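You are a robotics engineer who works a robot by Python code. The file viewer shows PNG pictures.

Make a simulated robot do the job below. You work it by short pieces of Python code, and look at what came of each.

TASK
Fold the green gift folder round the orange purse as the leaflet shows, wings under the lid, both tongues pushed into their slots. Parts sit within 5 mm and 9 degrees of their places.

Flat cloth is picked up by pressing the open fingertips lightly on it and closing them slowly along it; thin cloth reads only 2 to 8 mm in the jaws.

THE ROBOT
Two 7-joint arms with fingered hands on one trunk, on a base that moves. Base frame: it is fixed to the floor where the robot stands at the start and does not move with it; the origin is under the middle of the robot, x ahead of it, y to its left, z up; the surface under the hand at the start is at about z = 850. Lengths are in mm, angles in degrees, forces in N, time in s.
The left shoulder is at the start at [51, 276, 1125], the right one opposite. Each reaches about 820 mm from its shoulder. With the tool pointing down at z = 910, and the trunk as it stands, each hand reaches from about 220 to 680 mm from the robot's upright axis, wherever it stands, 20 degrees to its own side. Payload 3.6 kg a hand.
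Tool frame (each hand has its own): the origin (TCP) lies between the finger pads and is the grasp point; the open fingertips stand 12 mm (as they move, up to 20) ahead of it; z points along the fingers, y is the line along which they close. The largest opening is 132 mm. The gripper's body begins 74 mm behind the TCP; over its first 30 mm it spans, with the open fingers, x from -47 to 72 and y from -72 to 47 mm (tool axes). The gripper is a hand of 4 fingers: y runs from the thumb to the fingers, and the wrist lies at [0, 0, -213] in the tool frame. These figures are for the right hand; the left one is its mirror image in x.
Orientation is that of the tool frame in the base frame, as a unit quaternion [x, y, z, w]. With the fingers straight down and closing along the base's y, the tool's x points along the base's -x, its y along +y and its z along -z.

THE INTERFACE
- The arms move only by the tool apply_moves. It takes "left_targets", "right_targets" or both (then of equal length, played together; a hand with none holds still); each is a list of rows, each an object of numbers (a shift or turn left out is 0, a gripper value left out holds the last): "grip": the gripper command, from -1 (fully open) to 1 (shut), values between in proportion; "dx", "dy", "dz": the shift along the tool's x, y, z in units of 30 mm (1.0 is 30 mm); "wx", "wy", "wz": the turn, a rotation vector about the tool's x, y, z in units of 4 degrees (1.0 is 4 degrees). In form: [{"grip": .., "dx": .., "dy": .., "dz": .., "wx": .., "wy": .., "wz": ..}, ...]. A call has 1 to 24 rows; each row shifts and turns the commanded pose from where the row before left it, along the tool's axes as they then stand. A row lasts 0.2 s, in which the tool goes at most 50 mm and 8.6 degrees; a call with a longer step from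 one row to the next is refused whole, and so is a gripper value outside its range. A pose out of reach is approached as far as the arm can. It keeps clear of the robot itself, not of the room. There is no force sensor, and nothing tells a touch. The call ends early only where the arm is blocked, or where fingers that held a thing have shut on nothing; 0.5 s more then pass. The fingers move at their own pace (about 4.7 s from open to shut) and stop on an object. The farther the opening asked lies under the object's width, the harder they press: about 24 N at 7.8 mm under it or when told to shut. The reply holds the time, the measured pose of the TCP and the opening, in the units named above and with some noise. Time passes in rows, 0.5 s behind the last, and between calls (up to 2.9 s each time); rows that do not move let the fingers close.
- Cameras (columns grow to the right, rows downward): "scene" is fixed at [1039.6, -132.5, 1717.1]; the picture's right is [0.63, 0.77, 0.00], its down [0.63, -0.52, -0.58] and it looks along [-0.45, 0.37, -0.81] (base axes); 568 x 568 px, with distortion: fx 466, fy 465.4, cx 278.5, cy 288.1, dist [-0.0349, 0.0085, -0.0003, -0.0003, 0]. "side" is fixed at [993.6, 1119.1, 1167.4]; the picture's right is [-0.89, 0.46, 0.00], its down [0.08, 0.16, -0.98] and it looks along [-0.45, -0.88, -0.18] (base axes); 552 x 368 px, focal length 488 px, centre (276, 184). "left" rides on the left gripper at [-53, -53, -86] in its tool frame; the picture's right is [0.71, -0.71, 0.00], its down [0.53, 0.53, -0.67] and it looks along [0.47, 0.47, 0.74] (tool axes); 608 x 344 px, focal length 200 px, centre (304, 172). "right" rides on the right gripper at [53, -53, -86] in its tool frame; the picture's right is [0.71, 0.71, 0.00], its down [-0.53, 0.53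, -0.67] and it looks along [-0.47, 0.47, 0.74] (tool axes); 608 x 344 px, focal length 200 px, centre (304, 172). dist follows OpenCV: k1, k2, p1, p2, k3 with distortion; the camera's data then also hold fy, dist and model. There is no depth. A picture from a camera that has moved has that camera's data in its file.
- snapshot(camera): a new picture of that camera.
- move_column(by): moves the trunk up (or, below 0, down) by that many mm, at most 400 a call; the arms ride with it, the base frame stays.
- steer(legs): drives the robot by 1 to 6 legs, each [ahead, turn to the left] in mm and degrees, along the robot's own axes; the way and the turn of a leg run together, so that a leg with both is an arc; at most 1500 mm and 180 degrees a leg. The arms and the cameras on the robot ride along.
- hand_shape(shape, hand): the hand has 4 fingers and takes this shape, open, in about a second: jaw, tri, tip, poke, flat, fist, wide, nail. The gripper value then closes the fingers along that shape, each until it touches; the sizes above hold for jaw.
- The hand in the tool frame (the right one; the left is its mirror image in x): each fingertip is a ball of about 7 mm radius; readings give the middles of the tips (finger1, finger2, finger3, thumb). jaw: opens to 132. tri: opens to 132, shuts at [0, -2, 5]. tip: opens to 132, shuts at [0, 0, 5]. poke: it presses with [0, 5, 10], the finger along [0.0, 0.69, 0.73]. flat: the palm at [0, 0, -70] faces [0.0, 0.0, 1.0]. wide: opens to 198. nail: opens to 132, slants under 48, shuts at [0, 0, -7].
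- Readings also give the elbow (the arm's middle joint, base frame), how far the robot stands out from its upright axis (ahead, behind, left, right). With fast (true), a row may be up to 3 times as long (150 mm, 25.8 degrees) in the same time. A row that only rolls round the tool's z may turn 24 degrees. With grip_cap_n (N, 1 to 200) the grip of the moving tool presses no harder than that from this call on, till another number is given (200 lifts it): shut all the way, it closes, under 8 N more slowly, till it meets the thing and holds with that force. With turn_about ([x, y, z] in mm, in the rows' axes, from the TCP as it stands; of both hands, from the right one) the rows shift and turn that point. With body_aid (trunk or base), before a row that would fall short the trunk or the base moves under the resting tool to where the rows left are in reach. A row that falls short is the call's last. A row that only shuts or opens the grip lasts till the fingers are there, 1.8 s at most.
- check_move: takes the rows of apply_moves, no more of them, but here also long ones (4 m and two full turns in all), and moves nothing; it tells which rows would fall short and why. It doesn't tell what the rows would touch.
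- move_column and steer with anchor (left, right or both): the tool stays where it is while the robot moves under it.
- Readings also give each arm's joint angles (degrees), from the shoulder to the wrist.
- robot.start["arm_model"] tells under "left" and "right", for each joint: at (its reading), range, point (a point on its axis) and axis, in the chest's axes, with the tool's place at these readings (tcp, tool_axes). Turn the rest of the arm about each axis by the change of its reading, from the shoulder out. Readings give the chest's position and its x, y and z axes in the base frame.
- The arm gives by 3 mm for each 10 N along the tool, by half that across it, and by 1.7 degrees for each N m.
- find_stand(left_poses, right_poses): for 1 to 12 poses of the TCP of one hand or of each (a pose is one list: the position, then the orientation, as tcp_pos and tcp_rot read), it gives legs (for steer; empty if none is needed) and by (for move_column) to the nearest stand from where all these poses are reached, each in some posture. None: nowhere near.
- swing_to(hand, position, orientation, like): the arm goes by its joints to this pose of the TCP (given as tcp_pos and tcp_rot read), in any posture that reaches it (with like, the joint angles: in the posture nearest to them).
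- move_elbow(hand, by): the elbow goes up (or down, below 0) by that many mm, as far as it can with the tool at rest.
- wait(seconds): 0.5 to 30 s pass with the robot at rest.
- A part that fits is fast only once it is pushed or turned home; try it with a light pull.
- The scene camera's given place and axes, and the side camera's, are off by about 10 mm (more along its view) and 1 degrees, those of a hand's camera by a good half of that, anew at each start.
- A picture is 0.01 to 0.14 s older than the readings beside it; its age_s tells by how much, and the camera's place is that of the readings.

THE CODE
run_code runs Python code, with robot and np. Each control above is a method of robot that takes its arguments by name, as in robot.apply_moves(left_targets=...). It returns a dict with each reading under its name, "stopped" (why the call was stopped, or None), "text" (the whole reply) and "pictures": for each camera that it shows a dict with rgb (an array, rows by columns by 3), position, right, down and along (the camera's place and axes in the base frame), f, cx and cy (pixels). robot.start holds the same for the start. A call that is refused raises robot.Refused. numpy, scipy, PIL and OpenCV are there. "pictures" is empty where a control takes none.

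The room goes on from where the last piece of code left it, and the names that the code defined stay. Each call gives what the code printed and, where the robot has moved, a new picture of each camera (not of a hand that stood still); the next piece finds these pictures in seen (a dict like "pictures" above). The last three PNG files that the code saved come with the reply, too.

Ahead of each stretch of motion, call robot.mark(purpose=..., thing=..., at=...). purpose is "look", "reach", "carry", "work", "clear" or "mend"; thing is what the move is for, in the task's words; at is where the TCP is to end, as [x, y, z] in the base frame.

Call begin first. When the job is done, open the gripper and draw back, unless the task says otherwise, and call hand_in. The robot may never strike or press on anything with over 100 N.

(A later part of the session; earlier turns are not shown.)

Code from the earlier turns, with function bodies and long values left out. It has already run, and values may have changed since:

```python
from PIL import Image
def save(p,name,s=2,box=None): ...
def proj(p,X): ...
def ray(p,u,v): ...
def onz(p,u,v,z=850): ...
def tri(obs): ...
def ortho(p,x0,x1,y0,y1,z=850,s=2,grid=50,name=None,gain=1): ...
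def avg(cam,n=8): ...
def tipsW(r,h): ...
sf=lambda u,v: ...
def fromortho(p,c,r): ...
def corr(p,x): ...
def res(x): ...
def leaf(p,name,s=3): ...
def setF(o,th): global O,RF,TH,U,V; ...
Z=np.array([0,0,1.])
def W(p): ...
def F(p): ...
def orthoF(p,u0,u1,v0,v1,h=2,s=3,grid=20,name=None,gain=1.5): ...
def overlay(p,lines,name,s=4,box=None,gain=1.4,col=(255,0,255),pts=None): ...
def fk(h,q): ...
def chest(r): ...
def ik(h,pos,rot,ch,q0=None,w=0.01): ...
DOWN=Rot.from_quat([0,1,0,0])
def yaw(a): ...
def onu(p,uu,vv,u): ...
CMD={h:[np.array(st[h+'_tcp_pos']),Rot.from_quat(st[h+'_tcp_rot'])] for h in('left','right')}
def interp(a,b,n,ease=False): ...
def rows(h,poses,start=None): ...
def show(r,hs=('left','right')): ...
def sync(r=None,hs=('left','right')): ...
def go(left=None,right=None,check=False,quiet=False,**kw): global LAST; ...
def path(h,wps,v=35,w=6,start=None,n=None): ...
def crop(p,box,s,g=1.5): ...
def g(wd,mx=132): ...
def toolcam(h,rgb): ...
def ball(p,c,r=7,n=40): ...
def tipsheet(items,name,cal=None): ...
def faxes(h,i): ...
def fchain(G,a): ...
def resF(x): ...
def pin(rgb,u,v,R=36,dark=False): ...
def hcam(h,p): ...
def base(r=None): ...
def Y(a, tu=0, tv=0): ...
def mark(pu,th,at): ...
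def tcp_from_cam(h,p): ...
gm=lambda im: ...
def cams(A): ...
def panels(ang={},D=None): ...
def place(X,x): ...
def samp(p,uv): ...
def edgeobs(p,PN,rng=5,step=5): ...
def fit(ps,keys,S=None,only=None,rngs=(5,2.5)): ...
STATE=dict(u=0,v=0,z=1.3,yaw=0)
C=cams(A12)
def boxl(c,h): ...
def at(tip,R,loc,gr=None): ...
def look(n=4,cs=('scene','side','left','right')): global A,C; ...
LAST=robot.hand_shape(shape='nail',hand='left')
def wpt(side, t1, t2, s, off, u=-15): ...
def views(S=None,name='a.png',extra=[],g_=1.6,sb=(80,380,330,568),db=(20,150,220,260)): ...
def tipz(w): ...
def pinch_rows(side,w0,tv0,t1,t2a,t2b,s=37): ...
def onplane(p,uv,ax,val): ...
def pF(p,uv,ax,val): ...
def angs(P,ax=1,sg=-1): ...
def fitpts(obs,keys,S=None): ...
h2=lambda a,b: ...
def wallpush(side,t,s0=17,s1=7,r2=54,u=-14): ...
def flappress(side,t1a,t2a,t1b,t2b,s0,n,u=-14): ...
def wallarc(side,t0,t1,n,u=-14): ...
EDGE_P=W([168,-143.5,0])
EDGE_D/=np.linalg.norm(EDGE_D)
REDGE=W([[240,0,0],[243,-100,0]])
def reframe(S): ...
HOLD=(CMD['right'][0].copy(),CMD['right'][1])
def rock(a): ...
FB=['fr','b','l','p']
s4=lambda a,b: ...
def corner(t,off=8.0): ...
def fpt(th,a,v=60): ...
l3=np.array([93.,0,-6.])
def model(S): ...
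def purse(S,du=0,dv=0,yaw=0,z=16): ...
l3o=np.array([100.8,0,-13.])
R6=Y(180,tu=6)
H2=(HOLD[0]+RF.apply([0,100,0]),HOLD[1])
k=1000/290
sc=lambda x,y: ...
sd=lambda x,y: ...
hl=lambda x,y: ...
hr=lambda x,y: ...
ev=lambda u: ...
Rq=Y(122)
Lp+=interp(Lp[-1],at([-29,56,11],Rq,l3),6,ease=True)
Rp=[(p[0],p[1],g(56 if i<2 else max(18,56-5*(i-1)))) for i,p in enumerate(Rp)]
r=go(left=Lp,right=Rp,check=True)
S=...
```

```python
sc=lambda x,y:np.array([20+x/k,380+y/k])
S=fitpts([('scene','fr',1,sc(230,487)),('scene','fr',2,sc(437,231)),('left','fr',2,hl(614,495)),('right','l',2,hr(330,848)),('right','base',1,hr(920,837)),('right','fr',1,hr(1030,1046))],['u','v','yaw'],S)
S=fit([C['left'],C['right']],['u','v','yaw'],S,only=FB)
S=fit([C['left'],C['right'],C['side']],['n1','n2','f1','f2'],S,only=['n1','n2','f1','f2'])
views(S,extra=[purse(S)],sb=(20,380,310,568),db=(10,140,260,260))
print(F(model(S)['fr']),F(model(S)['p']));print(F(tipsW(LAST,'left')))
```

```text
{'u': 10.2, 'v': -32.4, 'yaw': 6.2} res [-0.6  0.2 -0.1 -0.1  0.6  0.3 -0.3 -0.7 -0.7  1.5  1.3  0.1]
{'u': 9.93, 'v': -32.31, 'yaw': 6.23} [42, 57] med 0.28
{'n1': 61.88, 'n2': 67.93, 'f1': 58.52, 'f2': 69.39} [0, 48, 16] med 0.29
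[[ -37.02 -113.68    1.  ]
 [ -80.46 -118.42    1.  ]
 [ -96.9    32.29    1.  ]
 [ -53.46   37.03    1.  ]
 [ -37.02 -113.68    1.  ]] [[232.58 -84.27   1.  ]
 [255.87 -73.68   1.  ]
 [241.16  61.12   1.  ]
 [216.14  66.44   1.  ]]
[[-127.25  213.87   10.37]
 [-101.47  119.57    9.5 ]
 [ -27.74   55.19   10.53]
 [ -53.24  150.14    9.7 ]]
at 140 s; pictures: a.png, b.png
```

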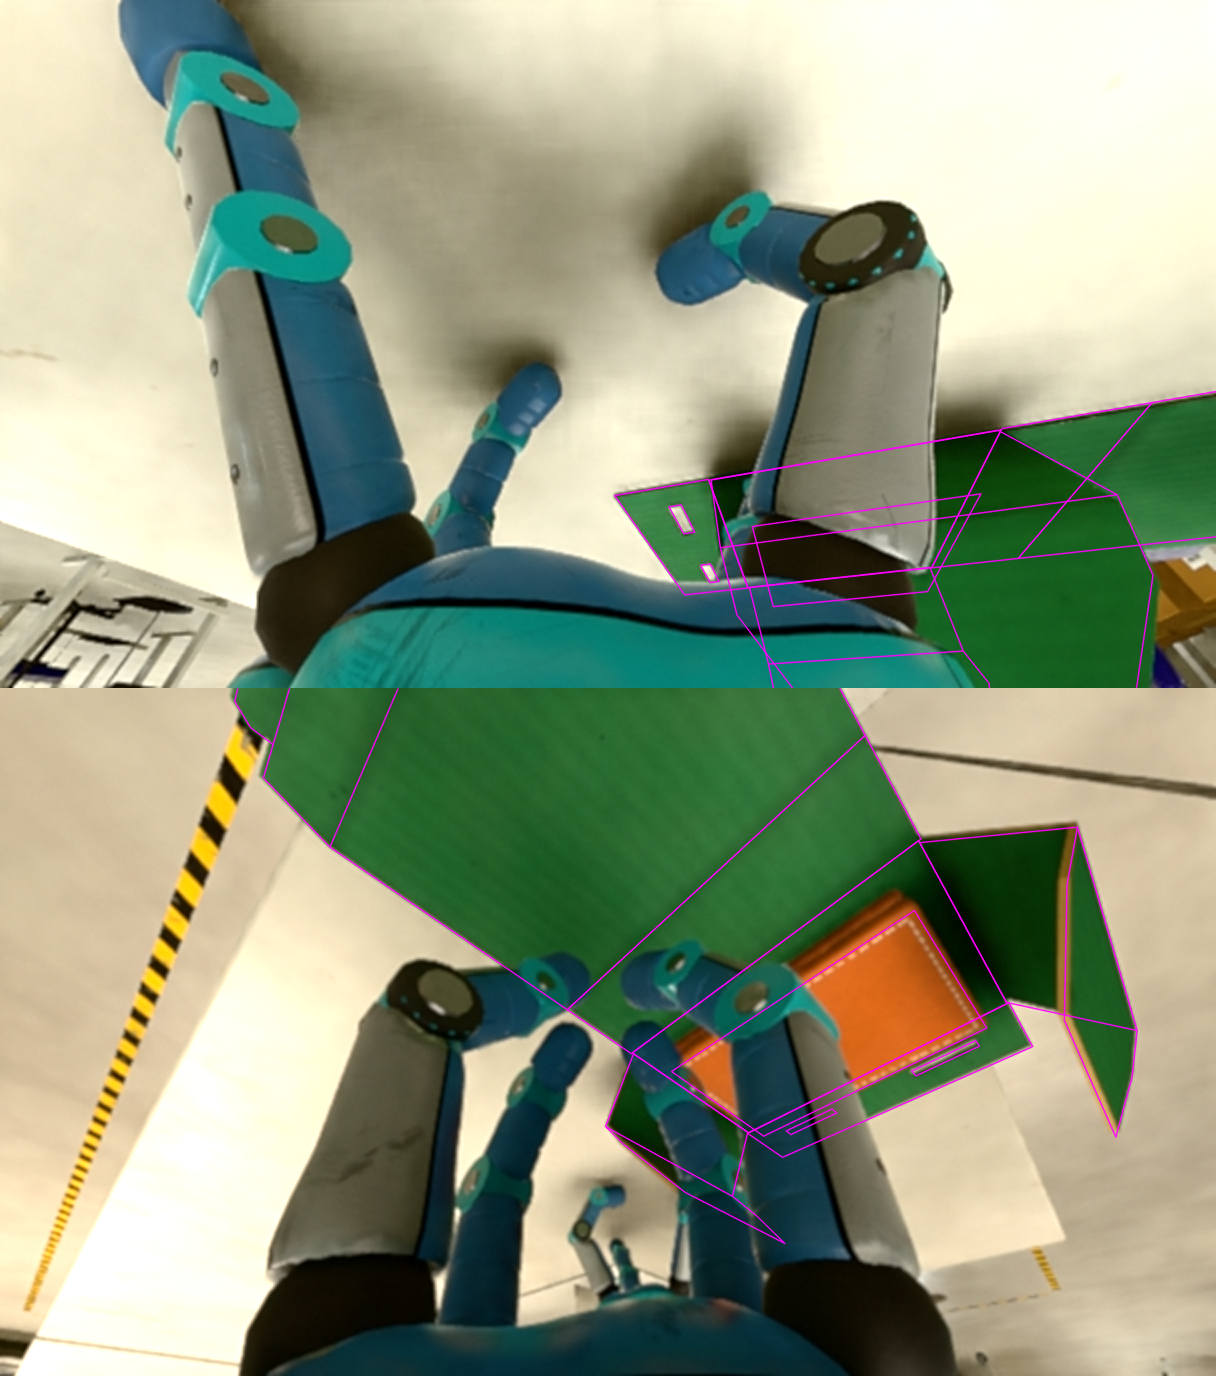

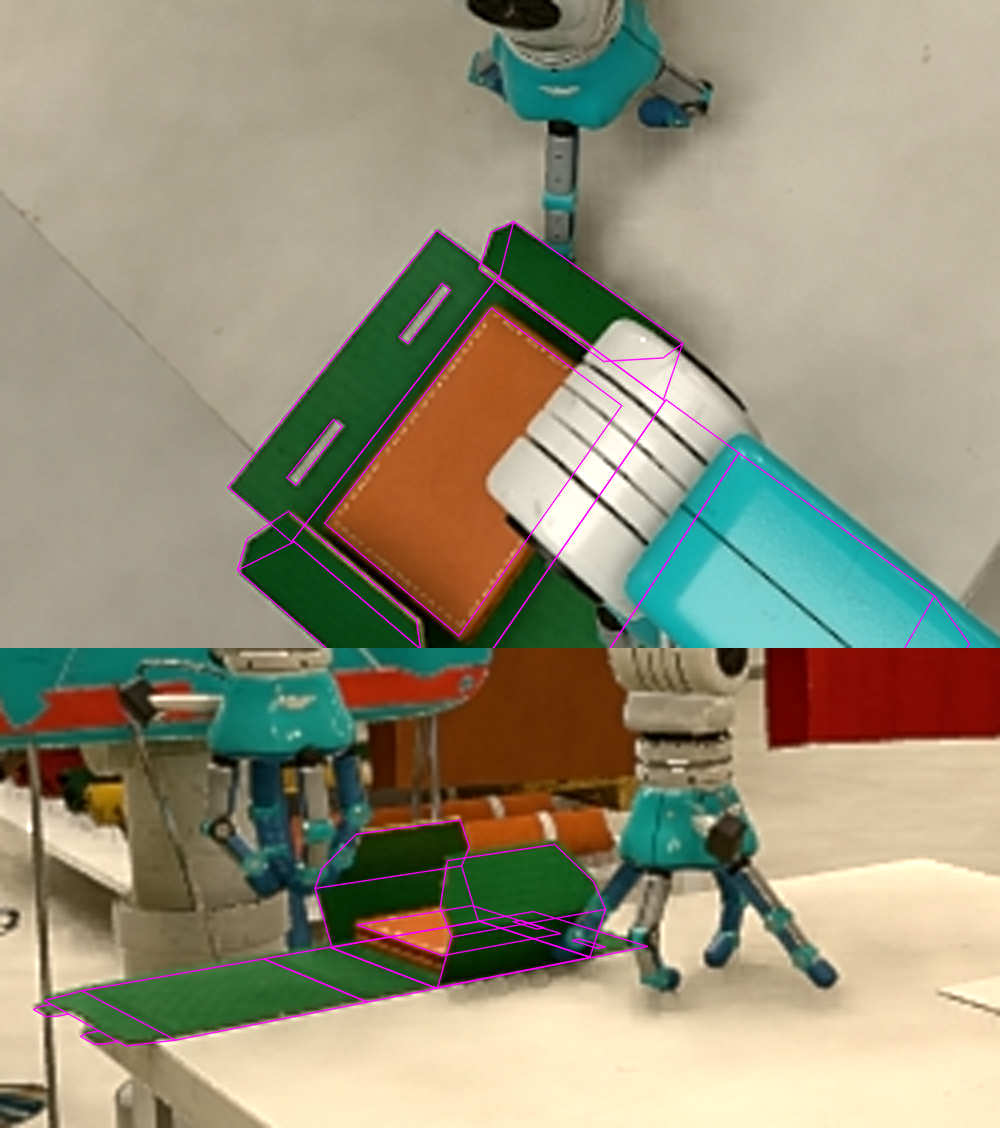

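```python
reframe(S);print('edge',ev(-190),ev(-99),ev(0),ev(200),F(np.array(REDGE)))
print(F(CMD['left'][0]+CMD['left'][1].apply(l3)),F(CMD['right'][0]))
def fpt(th,v):
    def dn(th):
        t=np.radians(th);return np.array([-np.cos(t),0,np.sin(t)]),np.array([-np.sin(t),0,-np.cos(t)])
    H=np.array([-56.3,v,1.3]);d,n=dn(th);d0,n0=dn(46)
    if th<=46: return H+43.7*d-6.2*d0+7.9*n0
    return H+(37.5-7*np.radians(th-46))*d+7.9*n
Rc=Y(212,tu=-10)
Lp=path('left',[at([-52,108,24],Y(124),l3),at([-100,60,40],Y(160),l3),at([-120,-40,45],Y(198,tu=-3),l3),at([-120,-70,32],Y(212,tu=-6),l3),at([-116,-70,-6],Rc,l3),at(fpt(0,-70)+[-1,0,-4],Rc,l3)],w=7,v=28)
PH=(W([22,0,26.5]),Y(90))
Rp=path('right',[(W([50,3,66]),Y(90)),(W([22,0,42]),Y(90))],n=12)+interp((W([22,0,42]),Y(90)),PH,5,ease=True)
pts=np.array([[93,0,-6],[-93,0,-6],[0,28,-7],[0,-28,-7],[0,-56,-34]])
for p in Lp[-9:]: print(F(p[0]+p[1].apply(pts))[[0,3,4]].round(0).tolist())
mark('reach','front wall of the green gift folder',Lp[-1][0])
r=go(left=Lp,right=Rp,check=True);print(len(Lp))
if 'every row' in r['text']:
    go(left=Lp,right=Rp)
    Lq=[at(fpt(th,v),Rc,l3)[:2] for th,v in[(3,-70),(12,-70),(23,-70),(35,-69),(47,-68),(58,-67)]]
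    mark('work','front wall of the green gift folder',Lq[-1][0])
    if not LAST['stopped']: go(left=Lq)
    look(3);STATE['fr']=58;views(STATE,sb=(20,380,310,568),db=(10,140,260,260))
```

```text
edge -49.51152458040042 -57.07375913347324 -65.30080551538762 -81.92110123642676 [[225.6   57.71   0.  ]
 [217.32 -41.99   0.  ]]
[-29.12  92.01  11.  ] [118.44  24.61  75.  ]
[[-109.0, 22.0, 42.0], [-199.0, 58.0, 41.0], [-197.0, 86.0, 68.0]]
[[-112.0, 1.0, 43.0], [-207.0, 25.0, 41.0], [-209.0, 53.0, 68.0]]
[[-116.0, -20.0, 44.0], [-212.0, -9.0, 41.0], [-218.0, 19.0, 68.0]]
[[-120.0, -38.0, 45.0], [-217.0, -39.0, 41.0], [-226.0, -12.0, 67.0]]
[[-121.0, -58.0, 43.0], [-217.0, -71.0, 36.0], [-230.0, -45.0, 62.0]]
[[-120.0, -71.0, 34.0], [-214.0, -94.0, 26.0], [-231.0, -70.0, 51.0]]
[[-118.0, -70.0, 16.0], [-211.0, -96.0, 5.0], [-230.0, -72.0, 29.0]]
[[-117.0, -70.0, -4.0], [-209.0, -96.0, -19.0], [-228.0, -72.0, 5.0]]
[[-102.0, -70.0, -13.0], [-195.0, -96.0, -28.0], [-214.0, -72.0, -4.0]]
left hand would fall short: row 13, 14 (row 13: joint 4 at its end (1 is at the shoulder); short by 26.0 mm and 6.0 degrees; another posture of the arm reaches the last pose; with body_aid the robot looks for a place from which the rows are in reach)
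left fingertips at the last pose, as now bent (base frame): [[602.0, -448.0, 810.0], [682.0, -395.0, 826.0], [719.0, -305.0, 838.0], [638.0, -358.0, 821.0]]
right fingertips at the last pose, as now bent (base frame): [[818.0, -214.0, 872.0], [799.0, -204.0, 872.0], [808.0, -185.0, 872.0], [828.0, -194.0, 872.0]]
17
at 140 s; pictures: scene, side
```

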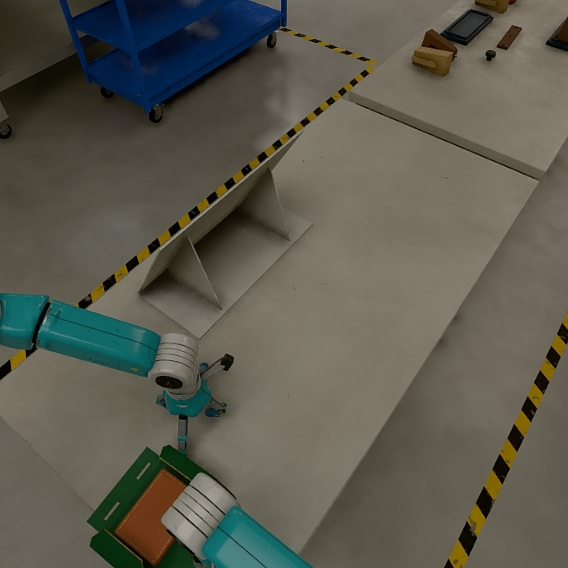

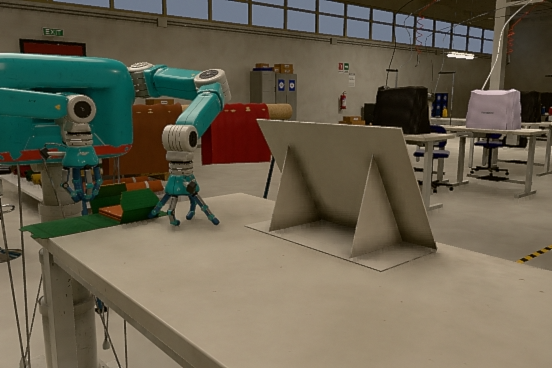

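```python
for yw,tv in[(203,0),(203,4),(198,4)]:
    Rc=Y(yw,tu=-6,tv=tv)
    Lp=path('left',[at([-52,108,22],Y(124),l3),at([-100,60,24],Y(160),l3),at([-120,-40,22],Y(yw-12,tv=tv),l3),at([-120,-70,18],Y(yw,tu=-2,tv=tv),l3),at([-116,-70,-6],Rc,l3),at(fpt(0,-70)+[-1,0,-4],Rc,l3)],w=7,v=28)
    Lq=[at(fpt(th,v),Rc,l3)[:2] for th,v in[(3,-70),(35,-69),(58,-67),(90,-64),(127,-62)]]
    for p in Lp[-5:]: print(F(p[0]+p[1].apply(pts))[[0,3,4]].round(0).tolist())
    r=robot.check_move(left_targets=rows('left',Lp+Lq));print(yw,tv,r['text'].split('\n')[0])
```

```text
[[-120.0, -43.0, 22.0], [-217.0, -35.0, 23.0], [-223.0, -7.0, 50.0]]
[[-121.0, -65.0, 21.0], [-218.0, -68.0, 20.0], [-227.0, -42.0, 47.0]]
[[-119.0, -70.0, 16.0], [-216.0, -81.0, 12.0], [-228.0, -55.0, 38.0]]
[[-117.0, -70.0, -5.0], [-213.0, -81.0, -13.0], [-226.0, -55.0, 13.0]]
[[-102.0, -70.0, -13.0], [-198.0, -81.0, -22.0], [-212.0, -55.0, 4.0]]
203 0 left hand would fall short: row 13 (row 13: joint 4 at its end (1 is at the shoulder); short by 8.0 mm and 2.0 degrees; another posture of the arm reaches the last pose; with body_aid the robot looks for a place from which the rows are in reach)
[[-120.0, -42.0, 22.0], [-217.0, -34.0, 22.0], [-223.0, -5.0, 47.0]]
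[[-121.0, -65.0, 21.0], [-218.0, -68.0, 20.0], [-227.0, -40.0, 45.0]]
[[-119.0, -70.0, 16.0], [-216.0, -81.0, 13.0], [-228.0, -53.0, 37.0]]
[[-117.0, -70.0, -5.0], [-213.0, -81.0, -12.0], [-226.0, -53.0, 12.0]]
[[-102.0, -70.0, -13.0], [-199.0, -81.0, -21.0], [-212.0, -53.0, 3.0]]
203 4 every row is in reach
[[-121.0, -44.0, 22.0], [-216.0, -28.0, 22.0], [-220.0, 1.0, 47.0]]
[[-121.0, -66.0, 21.0], [-218.0, -61.0, 19.0], [-225.0, -32.0, 44.0]]
[[-119.0, -70.0, 15.0], [-216.0, -72.0, 11.0], [-226.0, -44.0, 36.0]]
[[-117.0, -70.0, -5.0], [-213.0, -72.0, -13.0], [-225.0, -44.0, 11.0]]
[[-102.0, -70.0, -13.0], [-199.0, -72.0, -22.0], [-210.0, -44.0, 2.0]]
198 4 every row is in reach
at 140 s; pictures: scene, side
```

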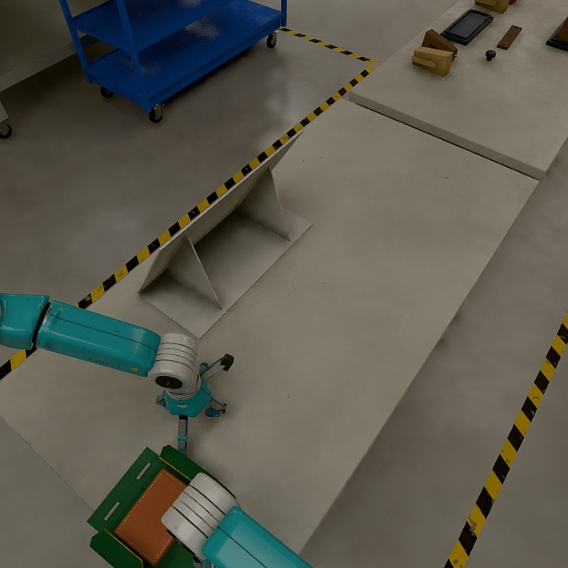

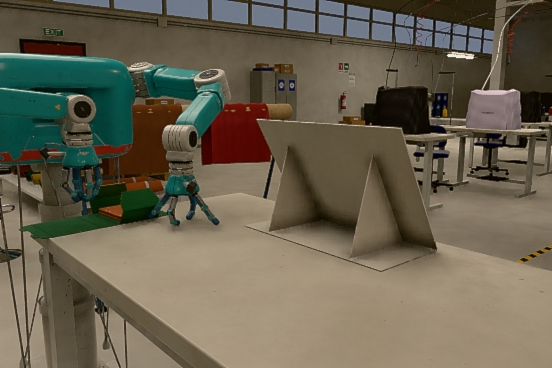

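```python
ok=False
for yw,tv in[(213,8),(213,10),(213,12)]:
    Rc=Y(yw,tu=-11,tv=tv)
    Lp=path('left',[at([-52,108,22],Y(124),l3),at([-100,60,24],Y(160,tv=3),l3),at([-120,-40,22],Y(yw-16,tu=-2,tv=tv),l3),at([-120,-70,17],Y(yw-2,tu=-6,tv=tv),l3),at([-116,-70,-6],Rc,l3),at(fpt(0,-70)+[-1,0,-4],Rc,l3)],w=7,v=28)
    Lq=[at(fpt(th,v),Rc,l3)[:2] for th,v in[(3,-70),(12,-70),(23,-70),(35,-69),(47,-68),(58,-67)]]
    r=robot.check_move(left_targets=rows('left',Lp+Lq));print(yw,tv,r['text'].split('\n')[0])
    if 'every row' in r['text']: ok=True;break
for p in Lp[-5:]: print(F(p[0]+p[1].apply(pts))[[0,3,4]].round(0).tolist())
if ok:
    mark('reach','front wall of the green gift folder',Lp[-1][0])
    go(left=Lp,right=Rp)
    mark('work','front wall of the green gift folder',Lq[-1][0])
    if not LAST['stopped']: go(left=Lq)
    look(3);STATE['fr']=58;views(STATE,sb=(20,380,310,568),db=(10,140,260,260))
```

```text
213 8 every row is in reach
[[-121.0, -45.0, 22.0], [-218.0, -49.0, 19.0], [-228.0, -19.0, 42.0]]
[[-121.0, -65.0, 21.0], [-217.0, -80.0, 16.0], [-231.0, -52.0, 38.0]]
[[-119.0, -70.0, 16.0], [-213.0, -95.0, 9.0], [-230.0, -68.0, 31.0]]
[[-117.0, -70.0, -4.0], [-209.0, -98.0, -16.0], [-229.0, -71.0, 4.0]]
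[[-102.0, -70.0, -13.0], [-194.0, -98.0, -26.0], [-214.0, -71.0, -6.0]]
t 143.6 stopped None
left F [-176.97 -122.67  -28.3 ] err [ 1.51 -0.64 -1.99] [-0.08 -0.   -0.2 ] w 42.2 q [65.6, 66.8, -109.3, 139.3, -125.3, 50.0, 130.7] 
   tips [[-93.4, 0.2, -7.2], [0.2, 28.4, -6.5], [93.9, 0.1, -7.9], [-0.1, -28.7, -6.9]]
right F [21.77 -0.67 30.2 ] err [-0.23 -0.67  3.7 ] [-0.04  0.25 -0.13] w 17.9 q [78.6, 12.9, -83.2, 93.8, 76.3, -81.0, 2.4] 
   tips [[15.0, 0.1, 4.9], [-0.1, 14.9, 5.0], [-15.1, 0.1, 5.5], [0.0, -15.6, 4.8]]
t 145.3 stopped None
left F [-156.98 -119.98   11.6 ] err [ 1.22 -0.94 -2.41] [-0.21  0.11 -0.12] w 42.2 q [71.9, 65.9, -106.6, 143.7, -118.7, 53.5, 134.0] 
   tips [[-93.4, 0.2, -7.2], [0.2, 28.4, -6.5], [92.2, 0.4, -6.1], [-0.1, -28.7, -6.9]]
at 145 s; pictures: scene, right, left, side, a.png, b.png
```

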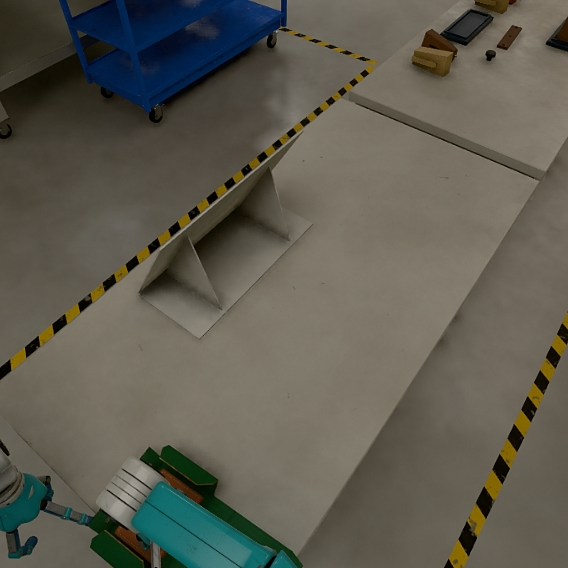

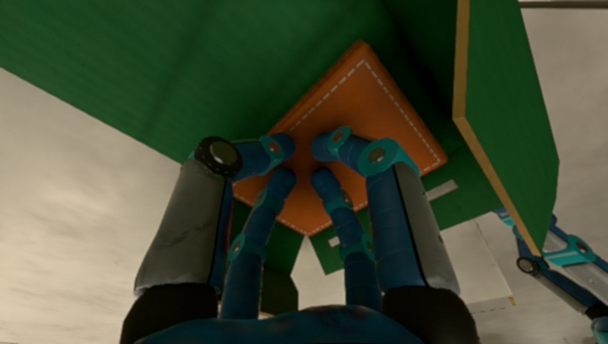

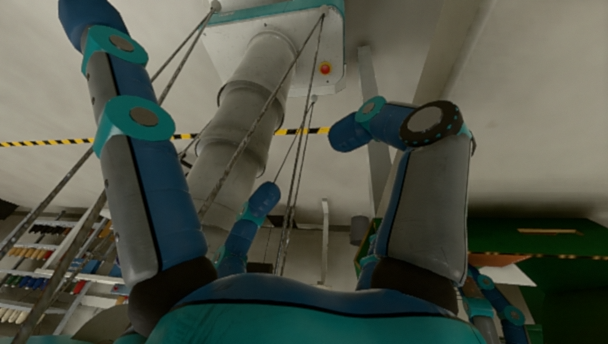

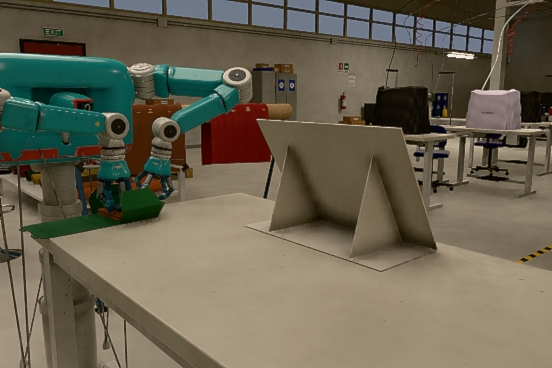

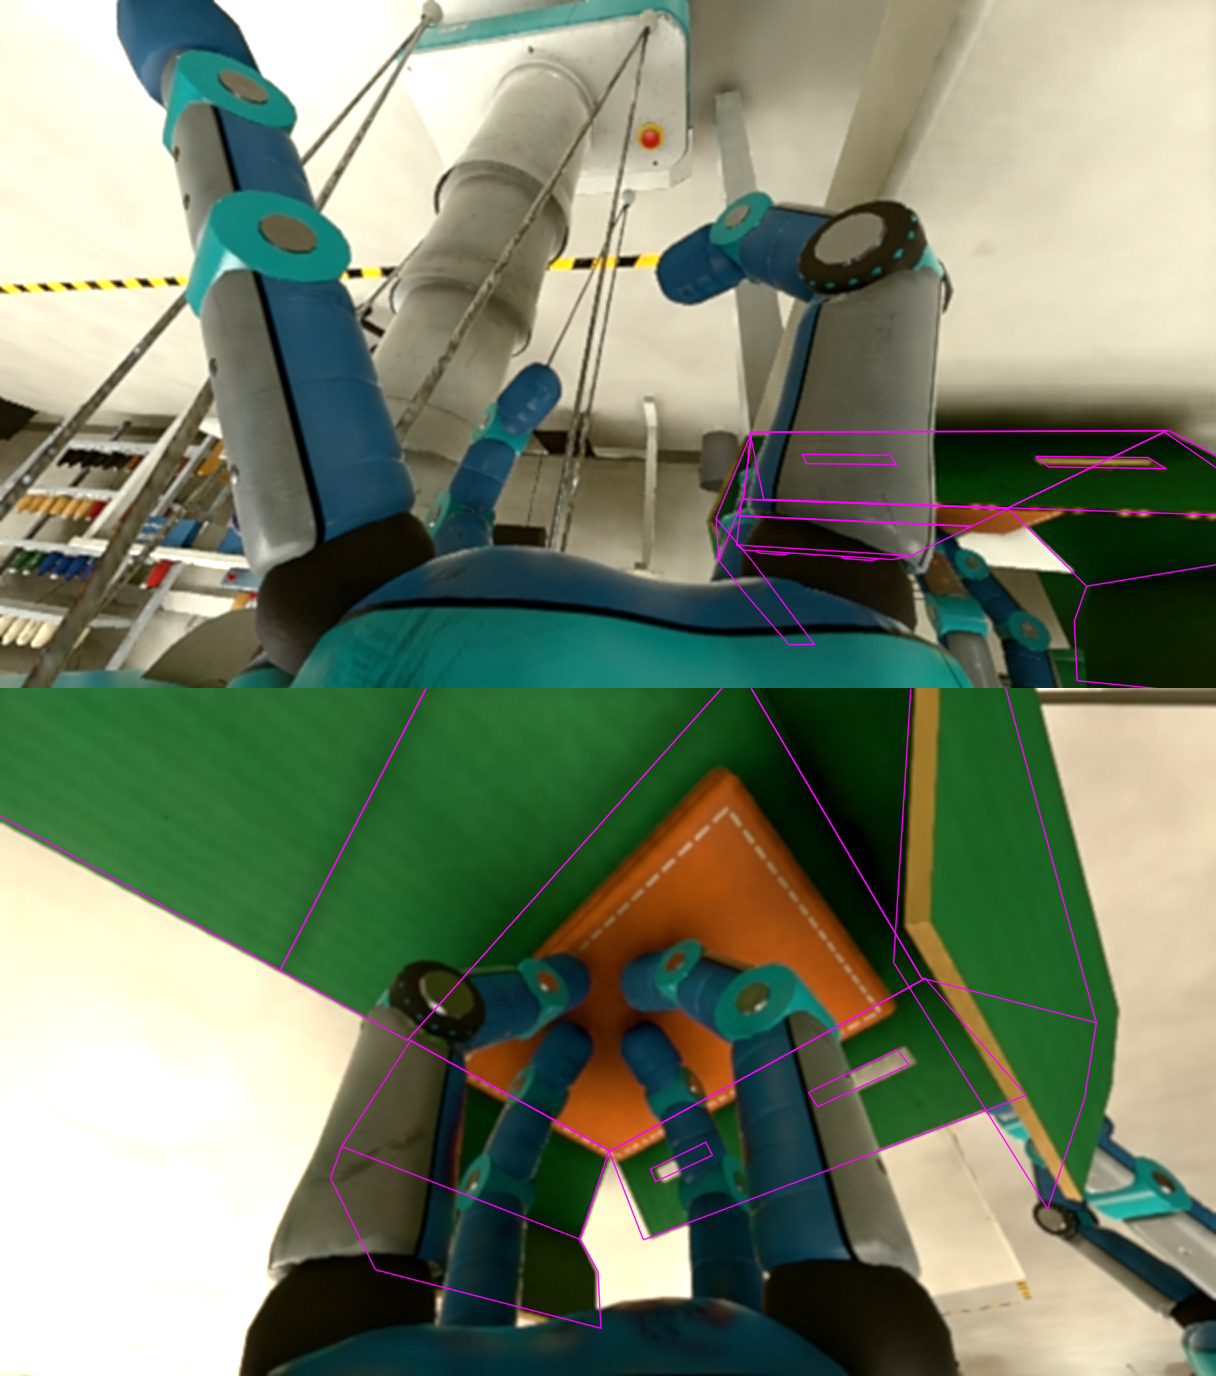

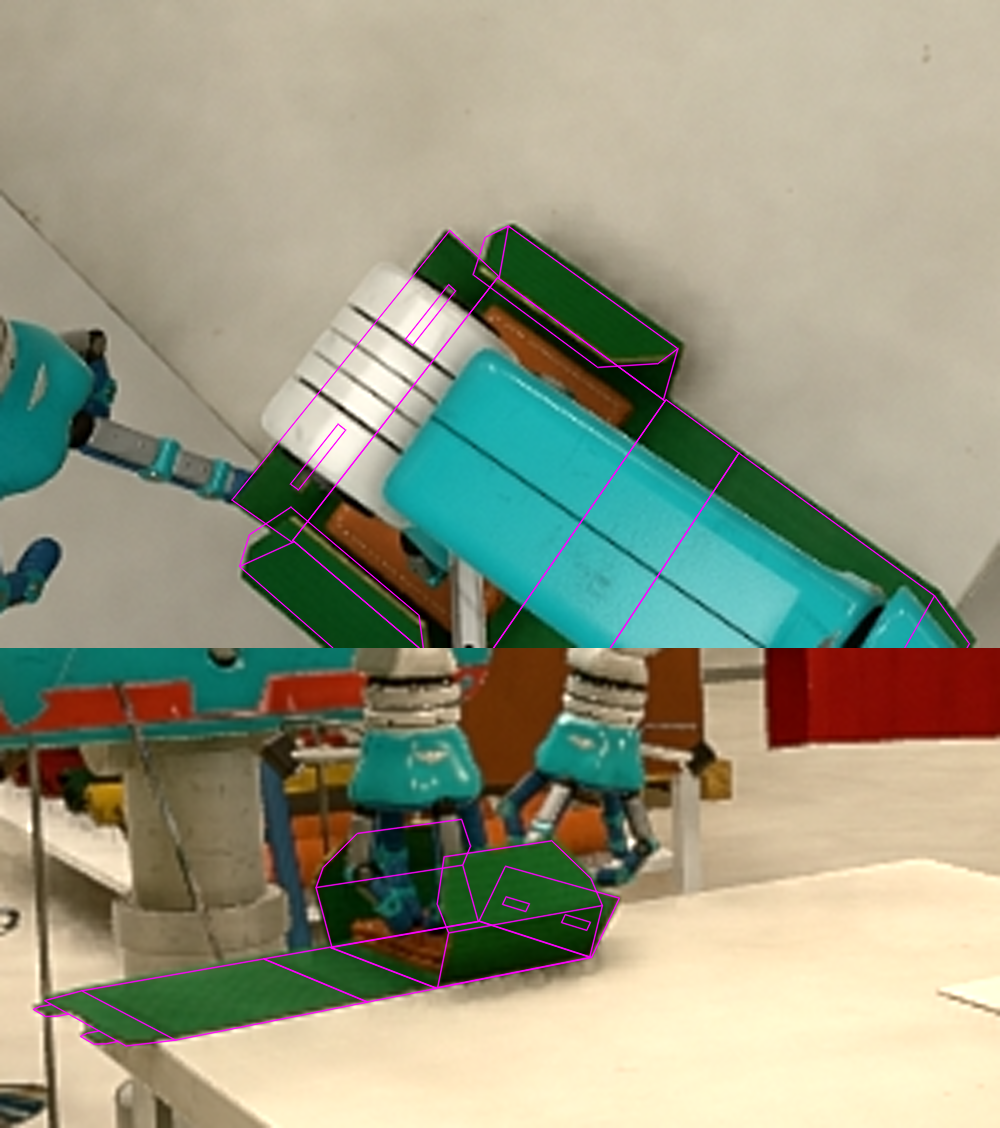

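```python
Lq=[at(fpt(th,v),Y(yw,tu=-11,tv=6),l3)[:2] for th,v,yw in[(68,-66,210),(80,-65,207),(92,-64,204),(104,-63.5,202),(115,-63,200),(123,-63,200)]]
mark('work','front wall of the green gift folder',Lq[-1][0])
r=go(left=Lq,check=True)
if 'every row' in r['text']:
    go(left=Lq);look(3);STATE['fr']=123
    S=fit([C['left'],C['right'],C['scene']],['fr'],STATE,only=['fr'])
    views(S,sb=(20,380,310,568),db=(10,140,260,260))
```

```text
every row is in reach
left fingertips at the last pose, as now bent (base frame): [[625.0, -398.0, 852.0], [713.0, -362.0, 870.0], [767.0, -282.0, 878.0], [679.0, -317.0, 861.0]]
t 147.0 stopped None
left F [-131.65  -98.19   11.  ] err [ 0.94 -2.06  1.03] [ 0.31 -0.34 -0.18] w 42.2 q [85.4, 56.6, -118.6, 139.7, -122.2, 44.3, 131.5] 
   tips [[-93.4, 0.2, -7.2], [0.2, 28.4, -6.5], [102.4, 0.1, -15.8], [-0.1, -28.7, -6.9]]
{'fr': 93.62} [19, 0, 9] med 0.5
at 147 s; pictures: scene, left, side, a.png, b.png
```

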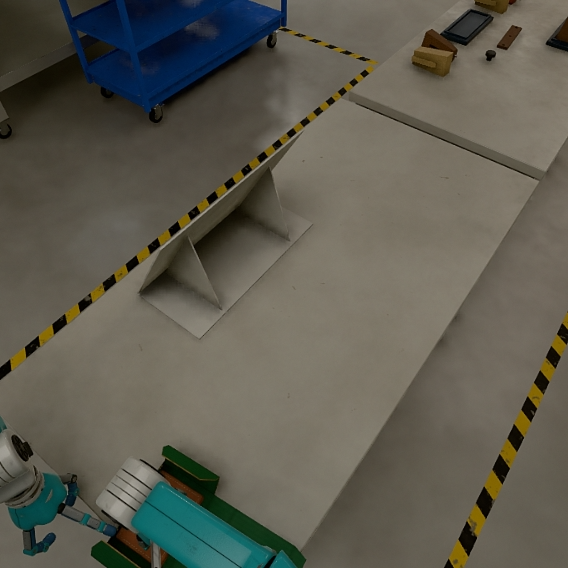

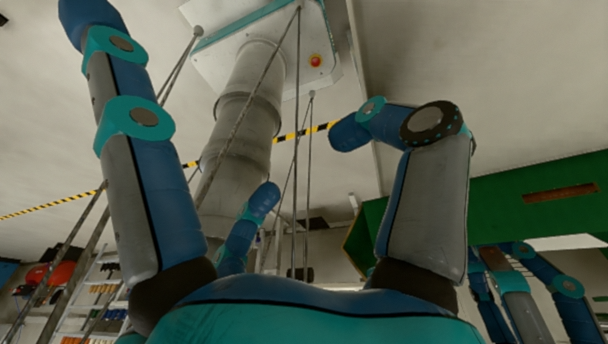

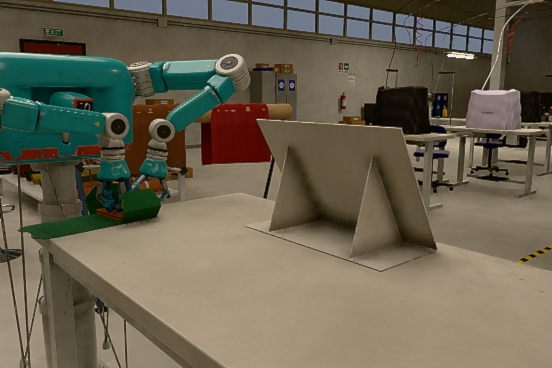

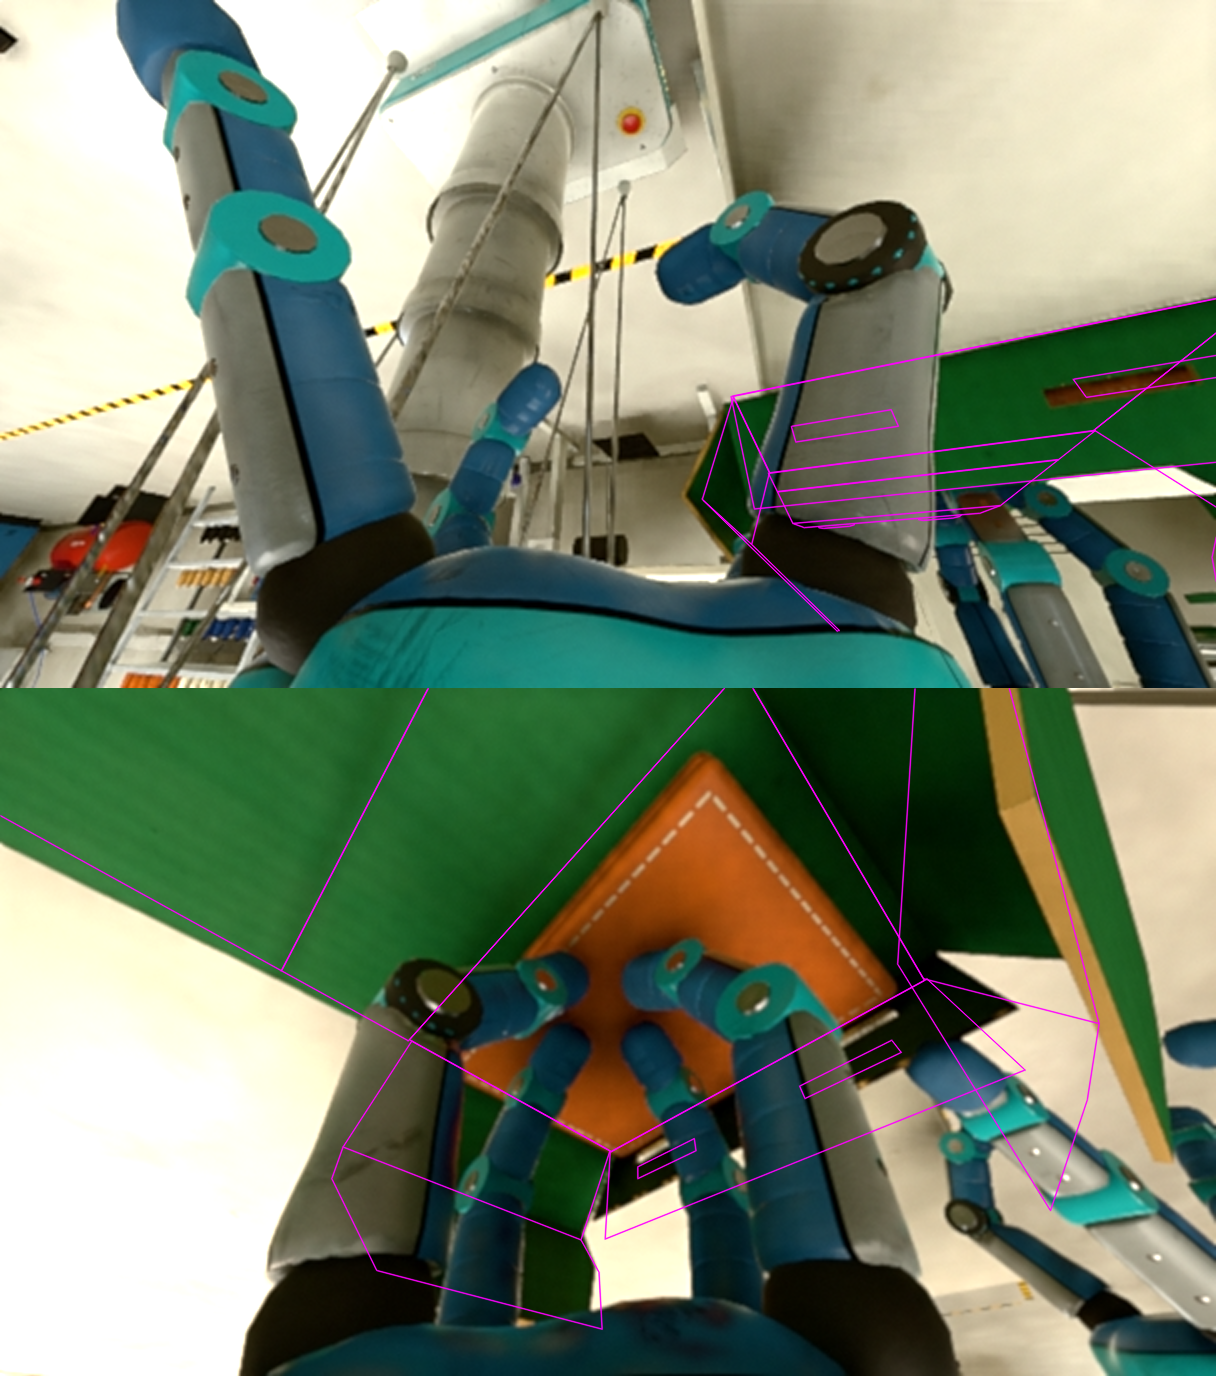

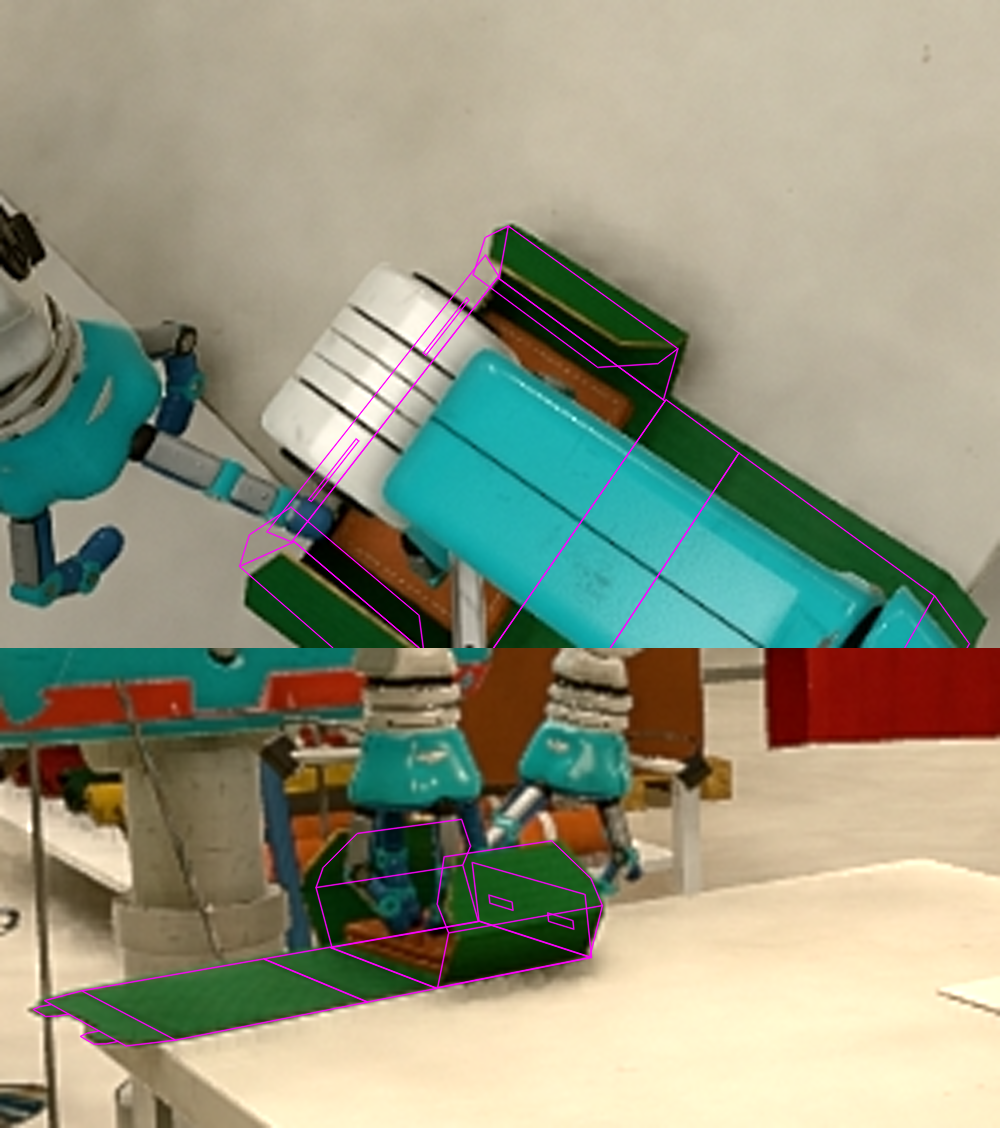

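```python
S=fitpts([('right','fr',1,hr(1018,1008)),('right','fr',2,hr(594,1219)),('right','base',0,hr(936,952)),('right','n2',2,hr(1155,1160)),('right','n2',3,hr(1018,806)),('scene','l',2,sc(948,572)),('scene','p',2,sc(986,620)),('scene','base',2,sc(674,394)),('scene','f1',2,sc(688,333)),('scene','f2',3,sc(621,343)),('left','n1',1,hl(685,492))],['u','v','yaw','fr','n1','n2','f1','f2'],{**STATE,'fr':120})
S=fit([C['left'],C['right'],C['scene']],['u','v','yaw','fr'],S,only=FB)
views(S,extra=[purse(S)],sb=(20,380,310,568),db=(10,140,260,260));print(F(tipsW(LAST,'left')))
```

```text
{'u': 4.3, 'v': -2.2, 'yaw': 3.0, 'fr': 110.1, 'n1': 53.9, 'n2': 69.4, 'f1': 48.9, 'f2': 72.0} res [-0.1  0.4 -1.4  0.9 -1.8  2.   2.2  0.3 -1.4 -0.1 -1.   1.7 -1.3  0.9 -2.3  1.8  0.4 -0.  -0.7 -0.4 -3.1  3. ]
{'u': 2.42, 'v': -1.87, 'yaw': 3.88, 'fr': 111.65} [22, 36, 48] med 0.26
[[-219.49 -129.97    3.98]
 [-123.58 -123.98   21.91]
 [ -39.88  -61.3    41.87]
 [-142.35  -70.76   13.13]]
at 147 s; pictures: a.png, b.png
```

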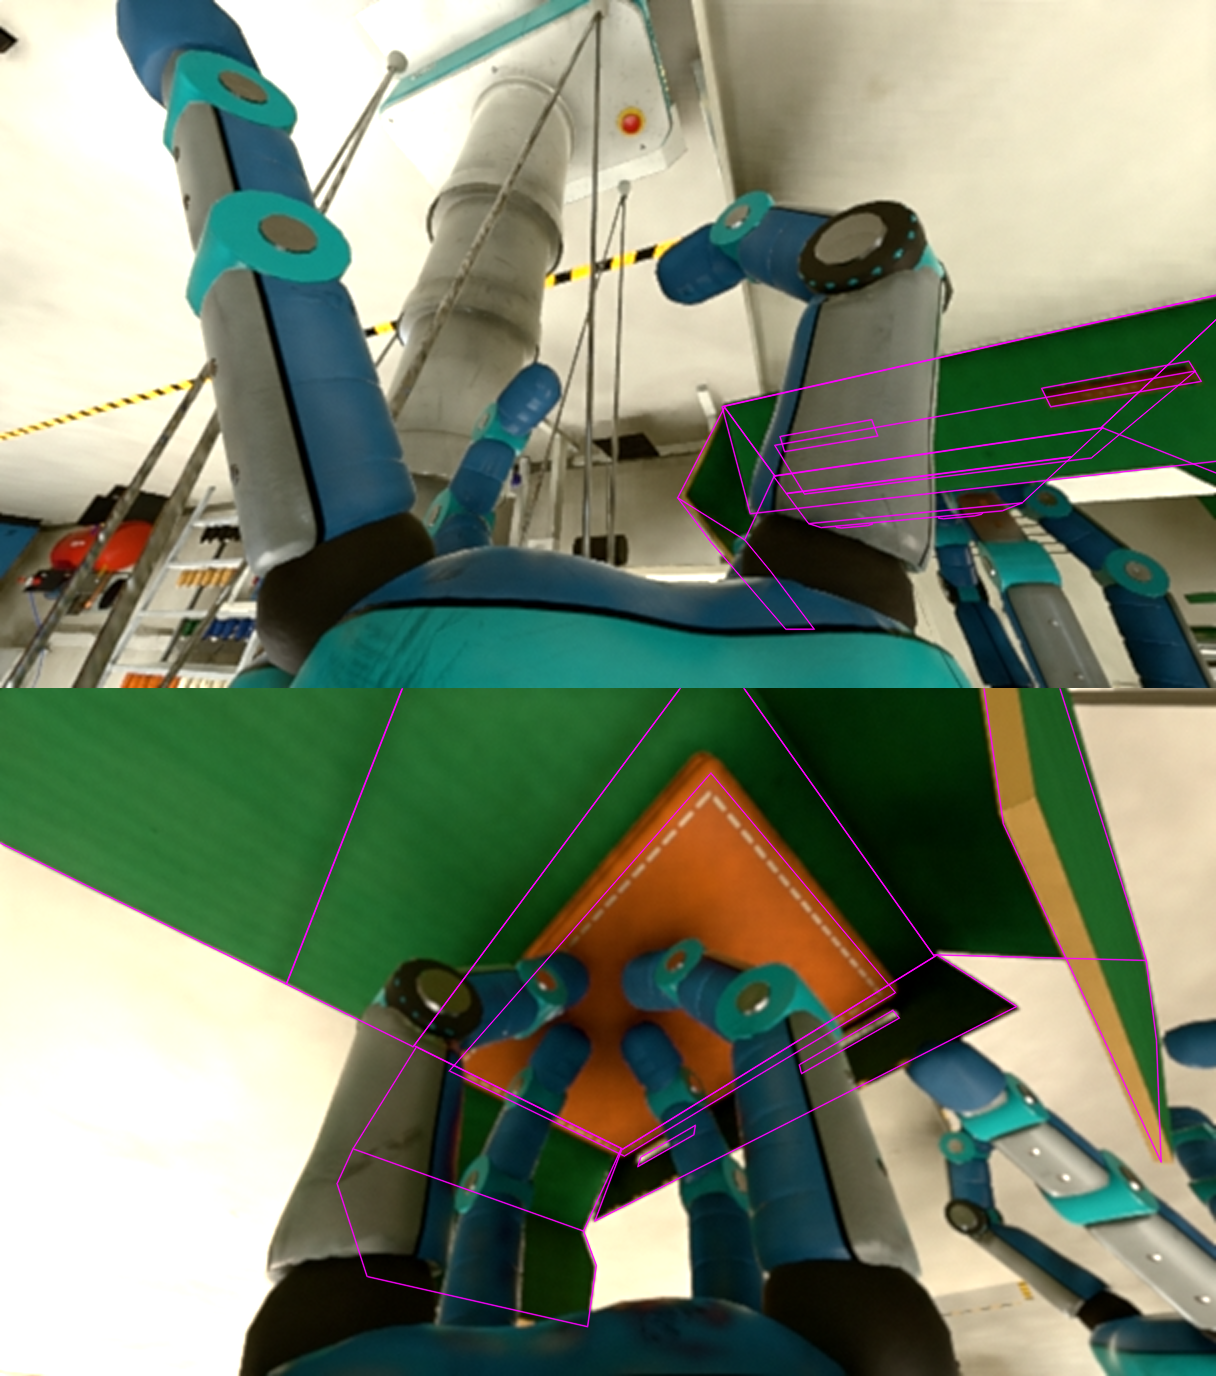

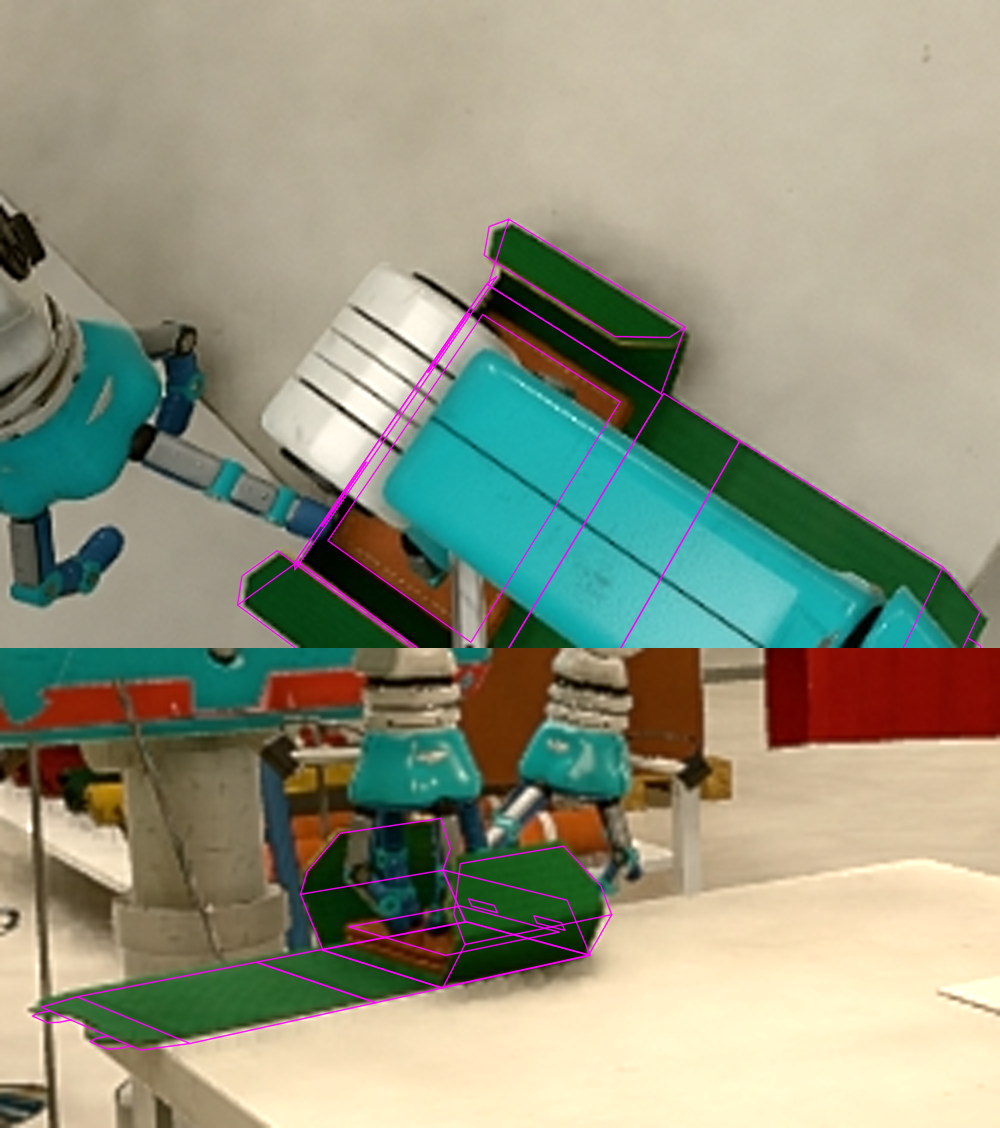

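```python
reframe(S);STATE.update({k:S[k] for k in('n1','n2','f1','f2')})
Rd=Y(200,tu=-3,tv=8)
print(F(CMD['left'][0]+CMD['left'][1].apply(l3)))
Lq=path('left',[at([-70,-60,33],Y(196,tu=-9,tv=6),l3),at([-104,-64,27],Y(196,tu=-6,tv=7),l3),at([-102,-88,25],Rd,l3)],n=8)
mark('clear','front wall of the green gift folder',Lq[-1][0])
r=go(left=Lq,check=True)
if 'every row' in r['text']:
    go(left=Lq,grip_cap_n=200);look(3);STATE['fr']=56
    views(STATE,sb=(20,380,310,568),db=(10,140,260,260))
```

```text
[-54.06 -57.61  29.16]
left hand would fall short: row 7, 8 (row 7: joint 4 at its end (1 is at the shoulder); short by 8.0 mm and 1.0 degrees; the last pose is in reach with the trunk moved by 50.0 mm; with body_aid the robot looks for a place from which the rows are in reach)
left fingertips at the last pose, as now bent (base frame): [[598.0, -453.0, 875.0], [685.0, -411.0, 879.0], [741.0, -321.0, 884.0], [647.0, -369.0, 871.0]]
at 147 s; pictures: scene, side
```

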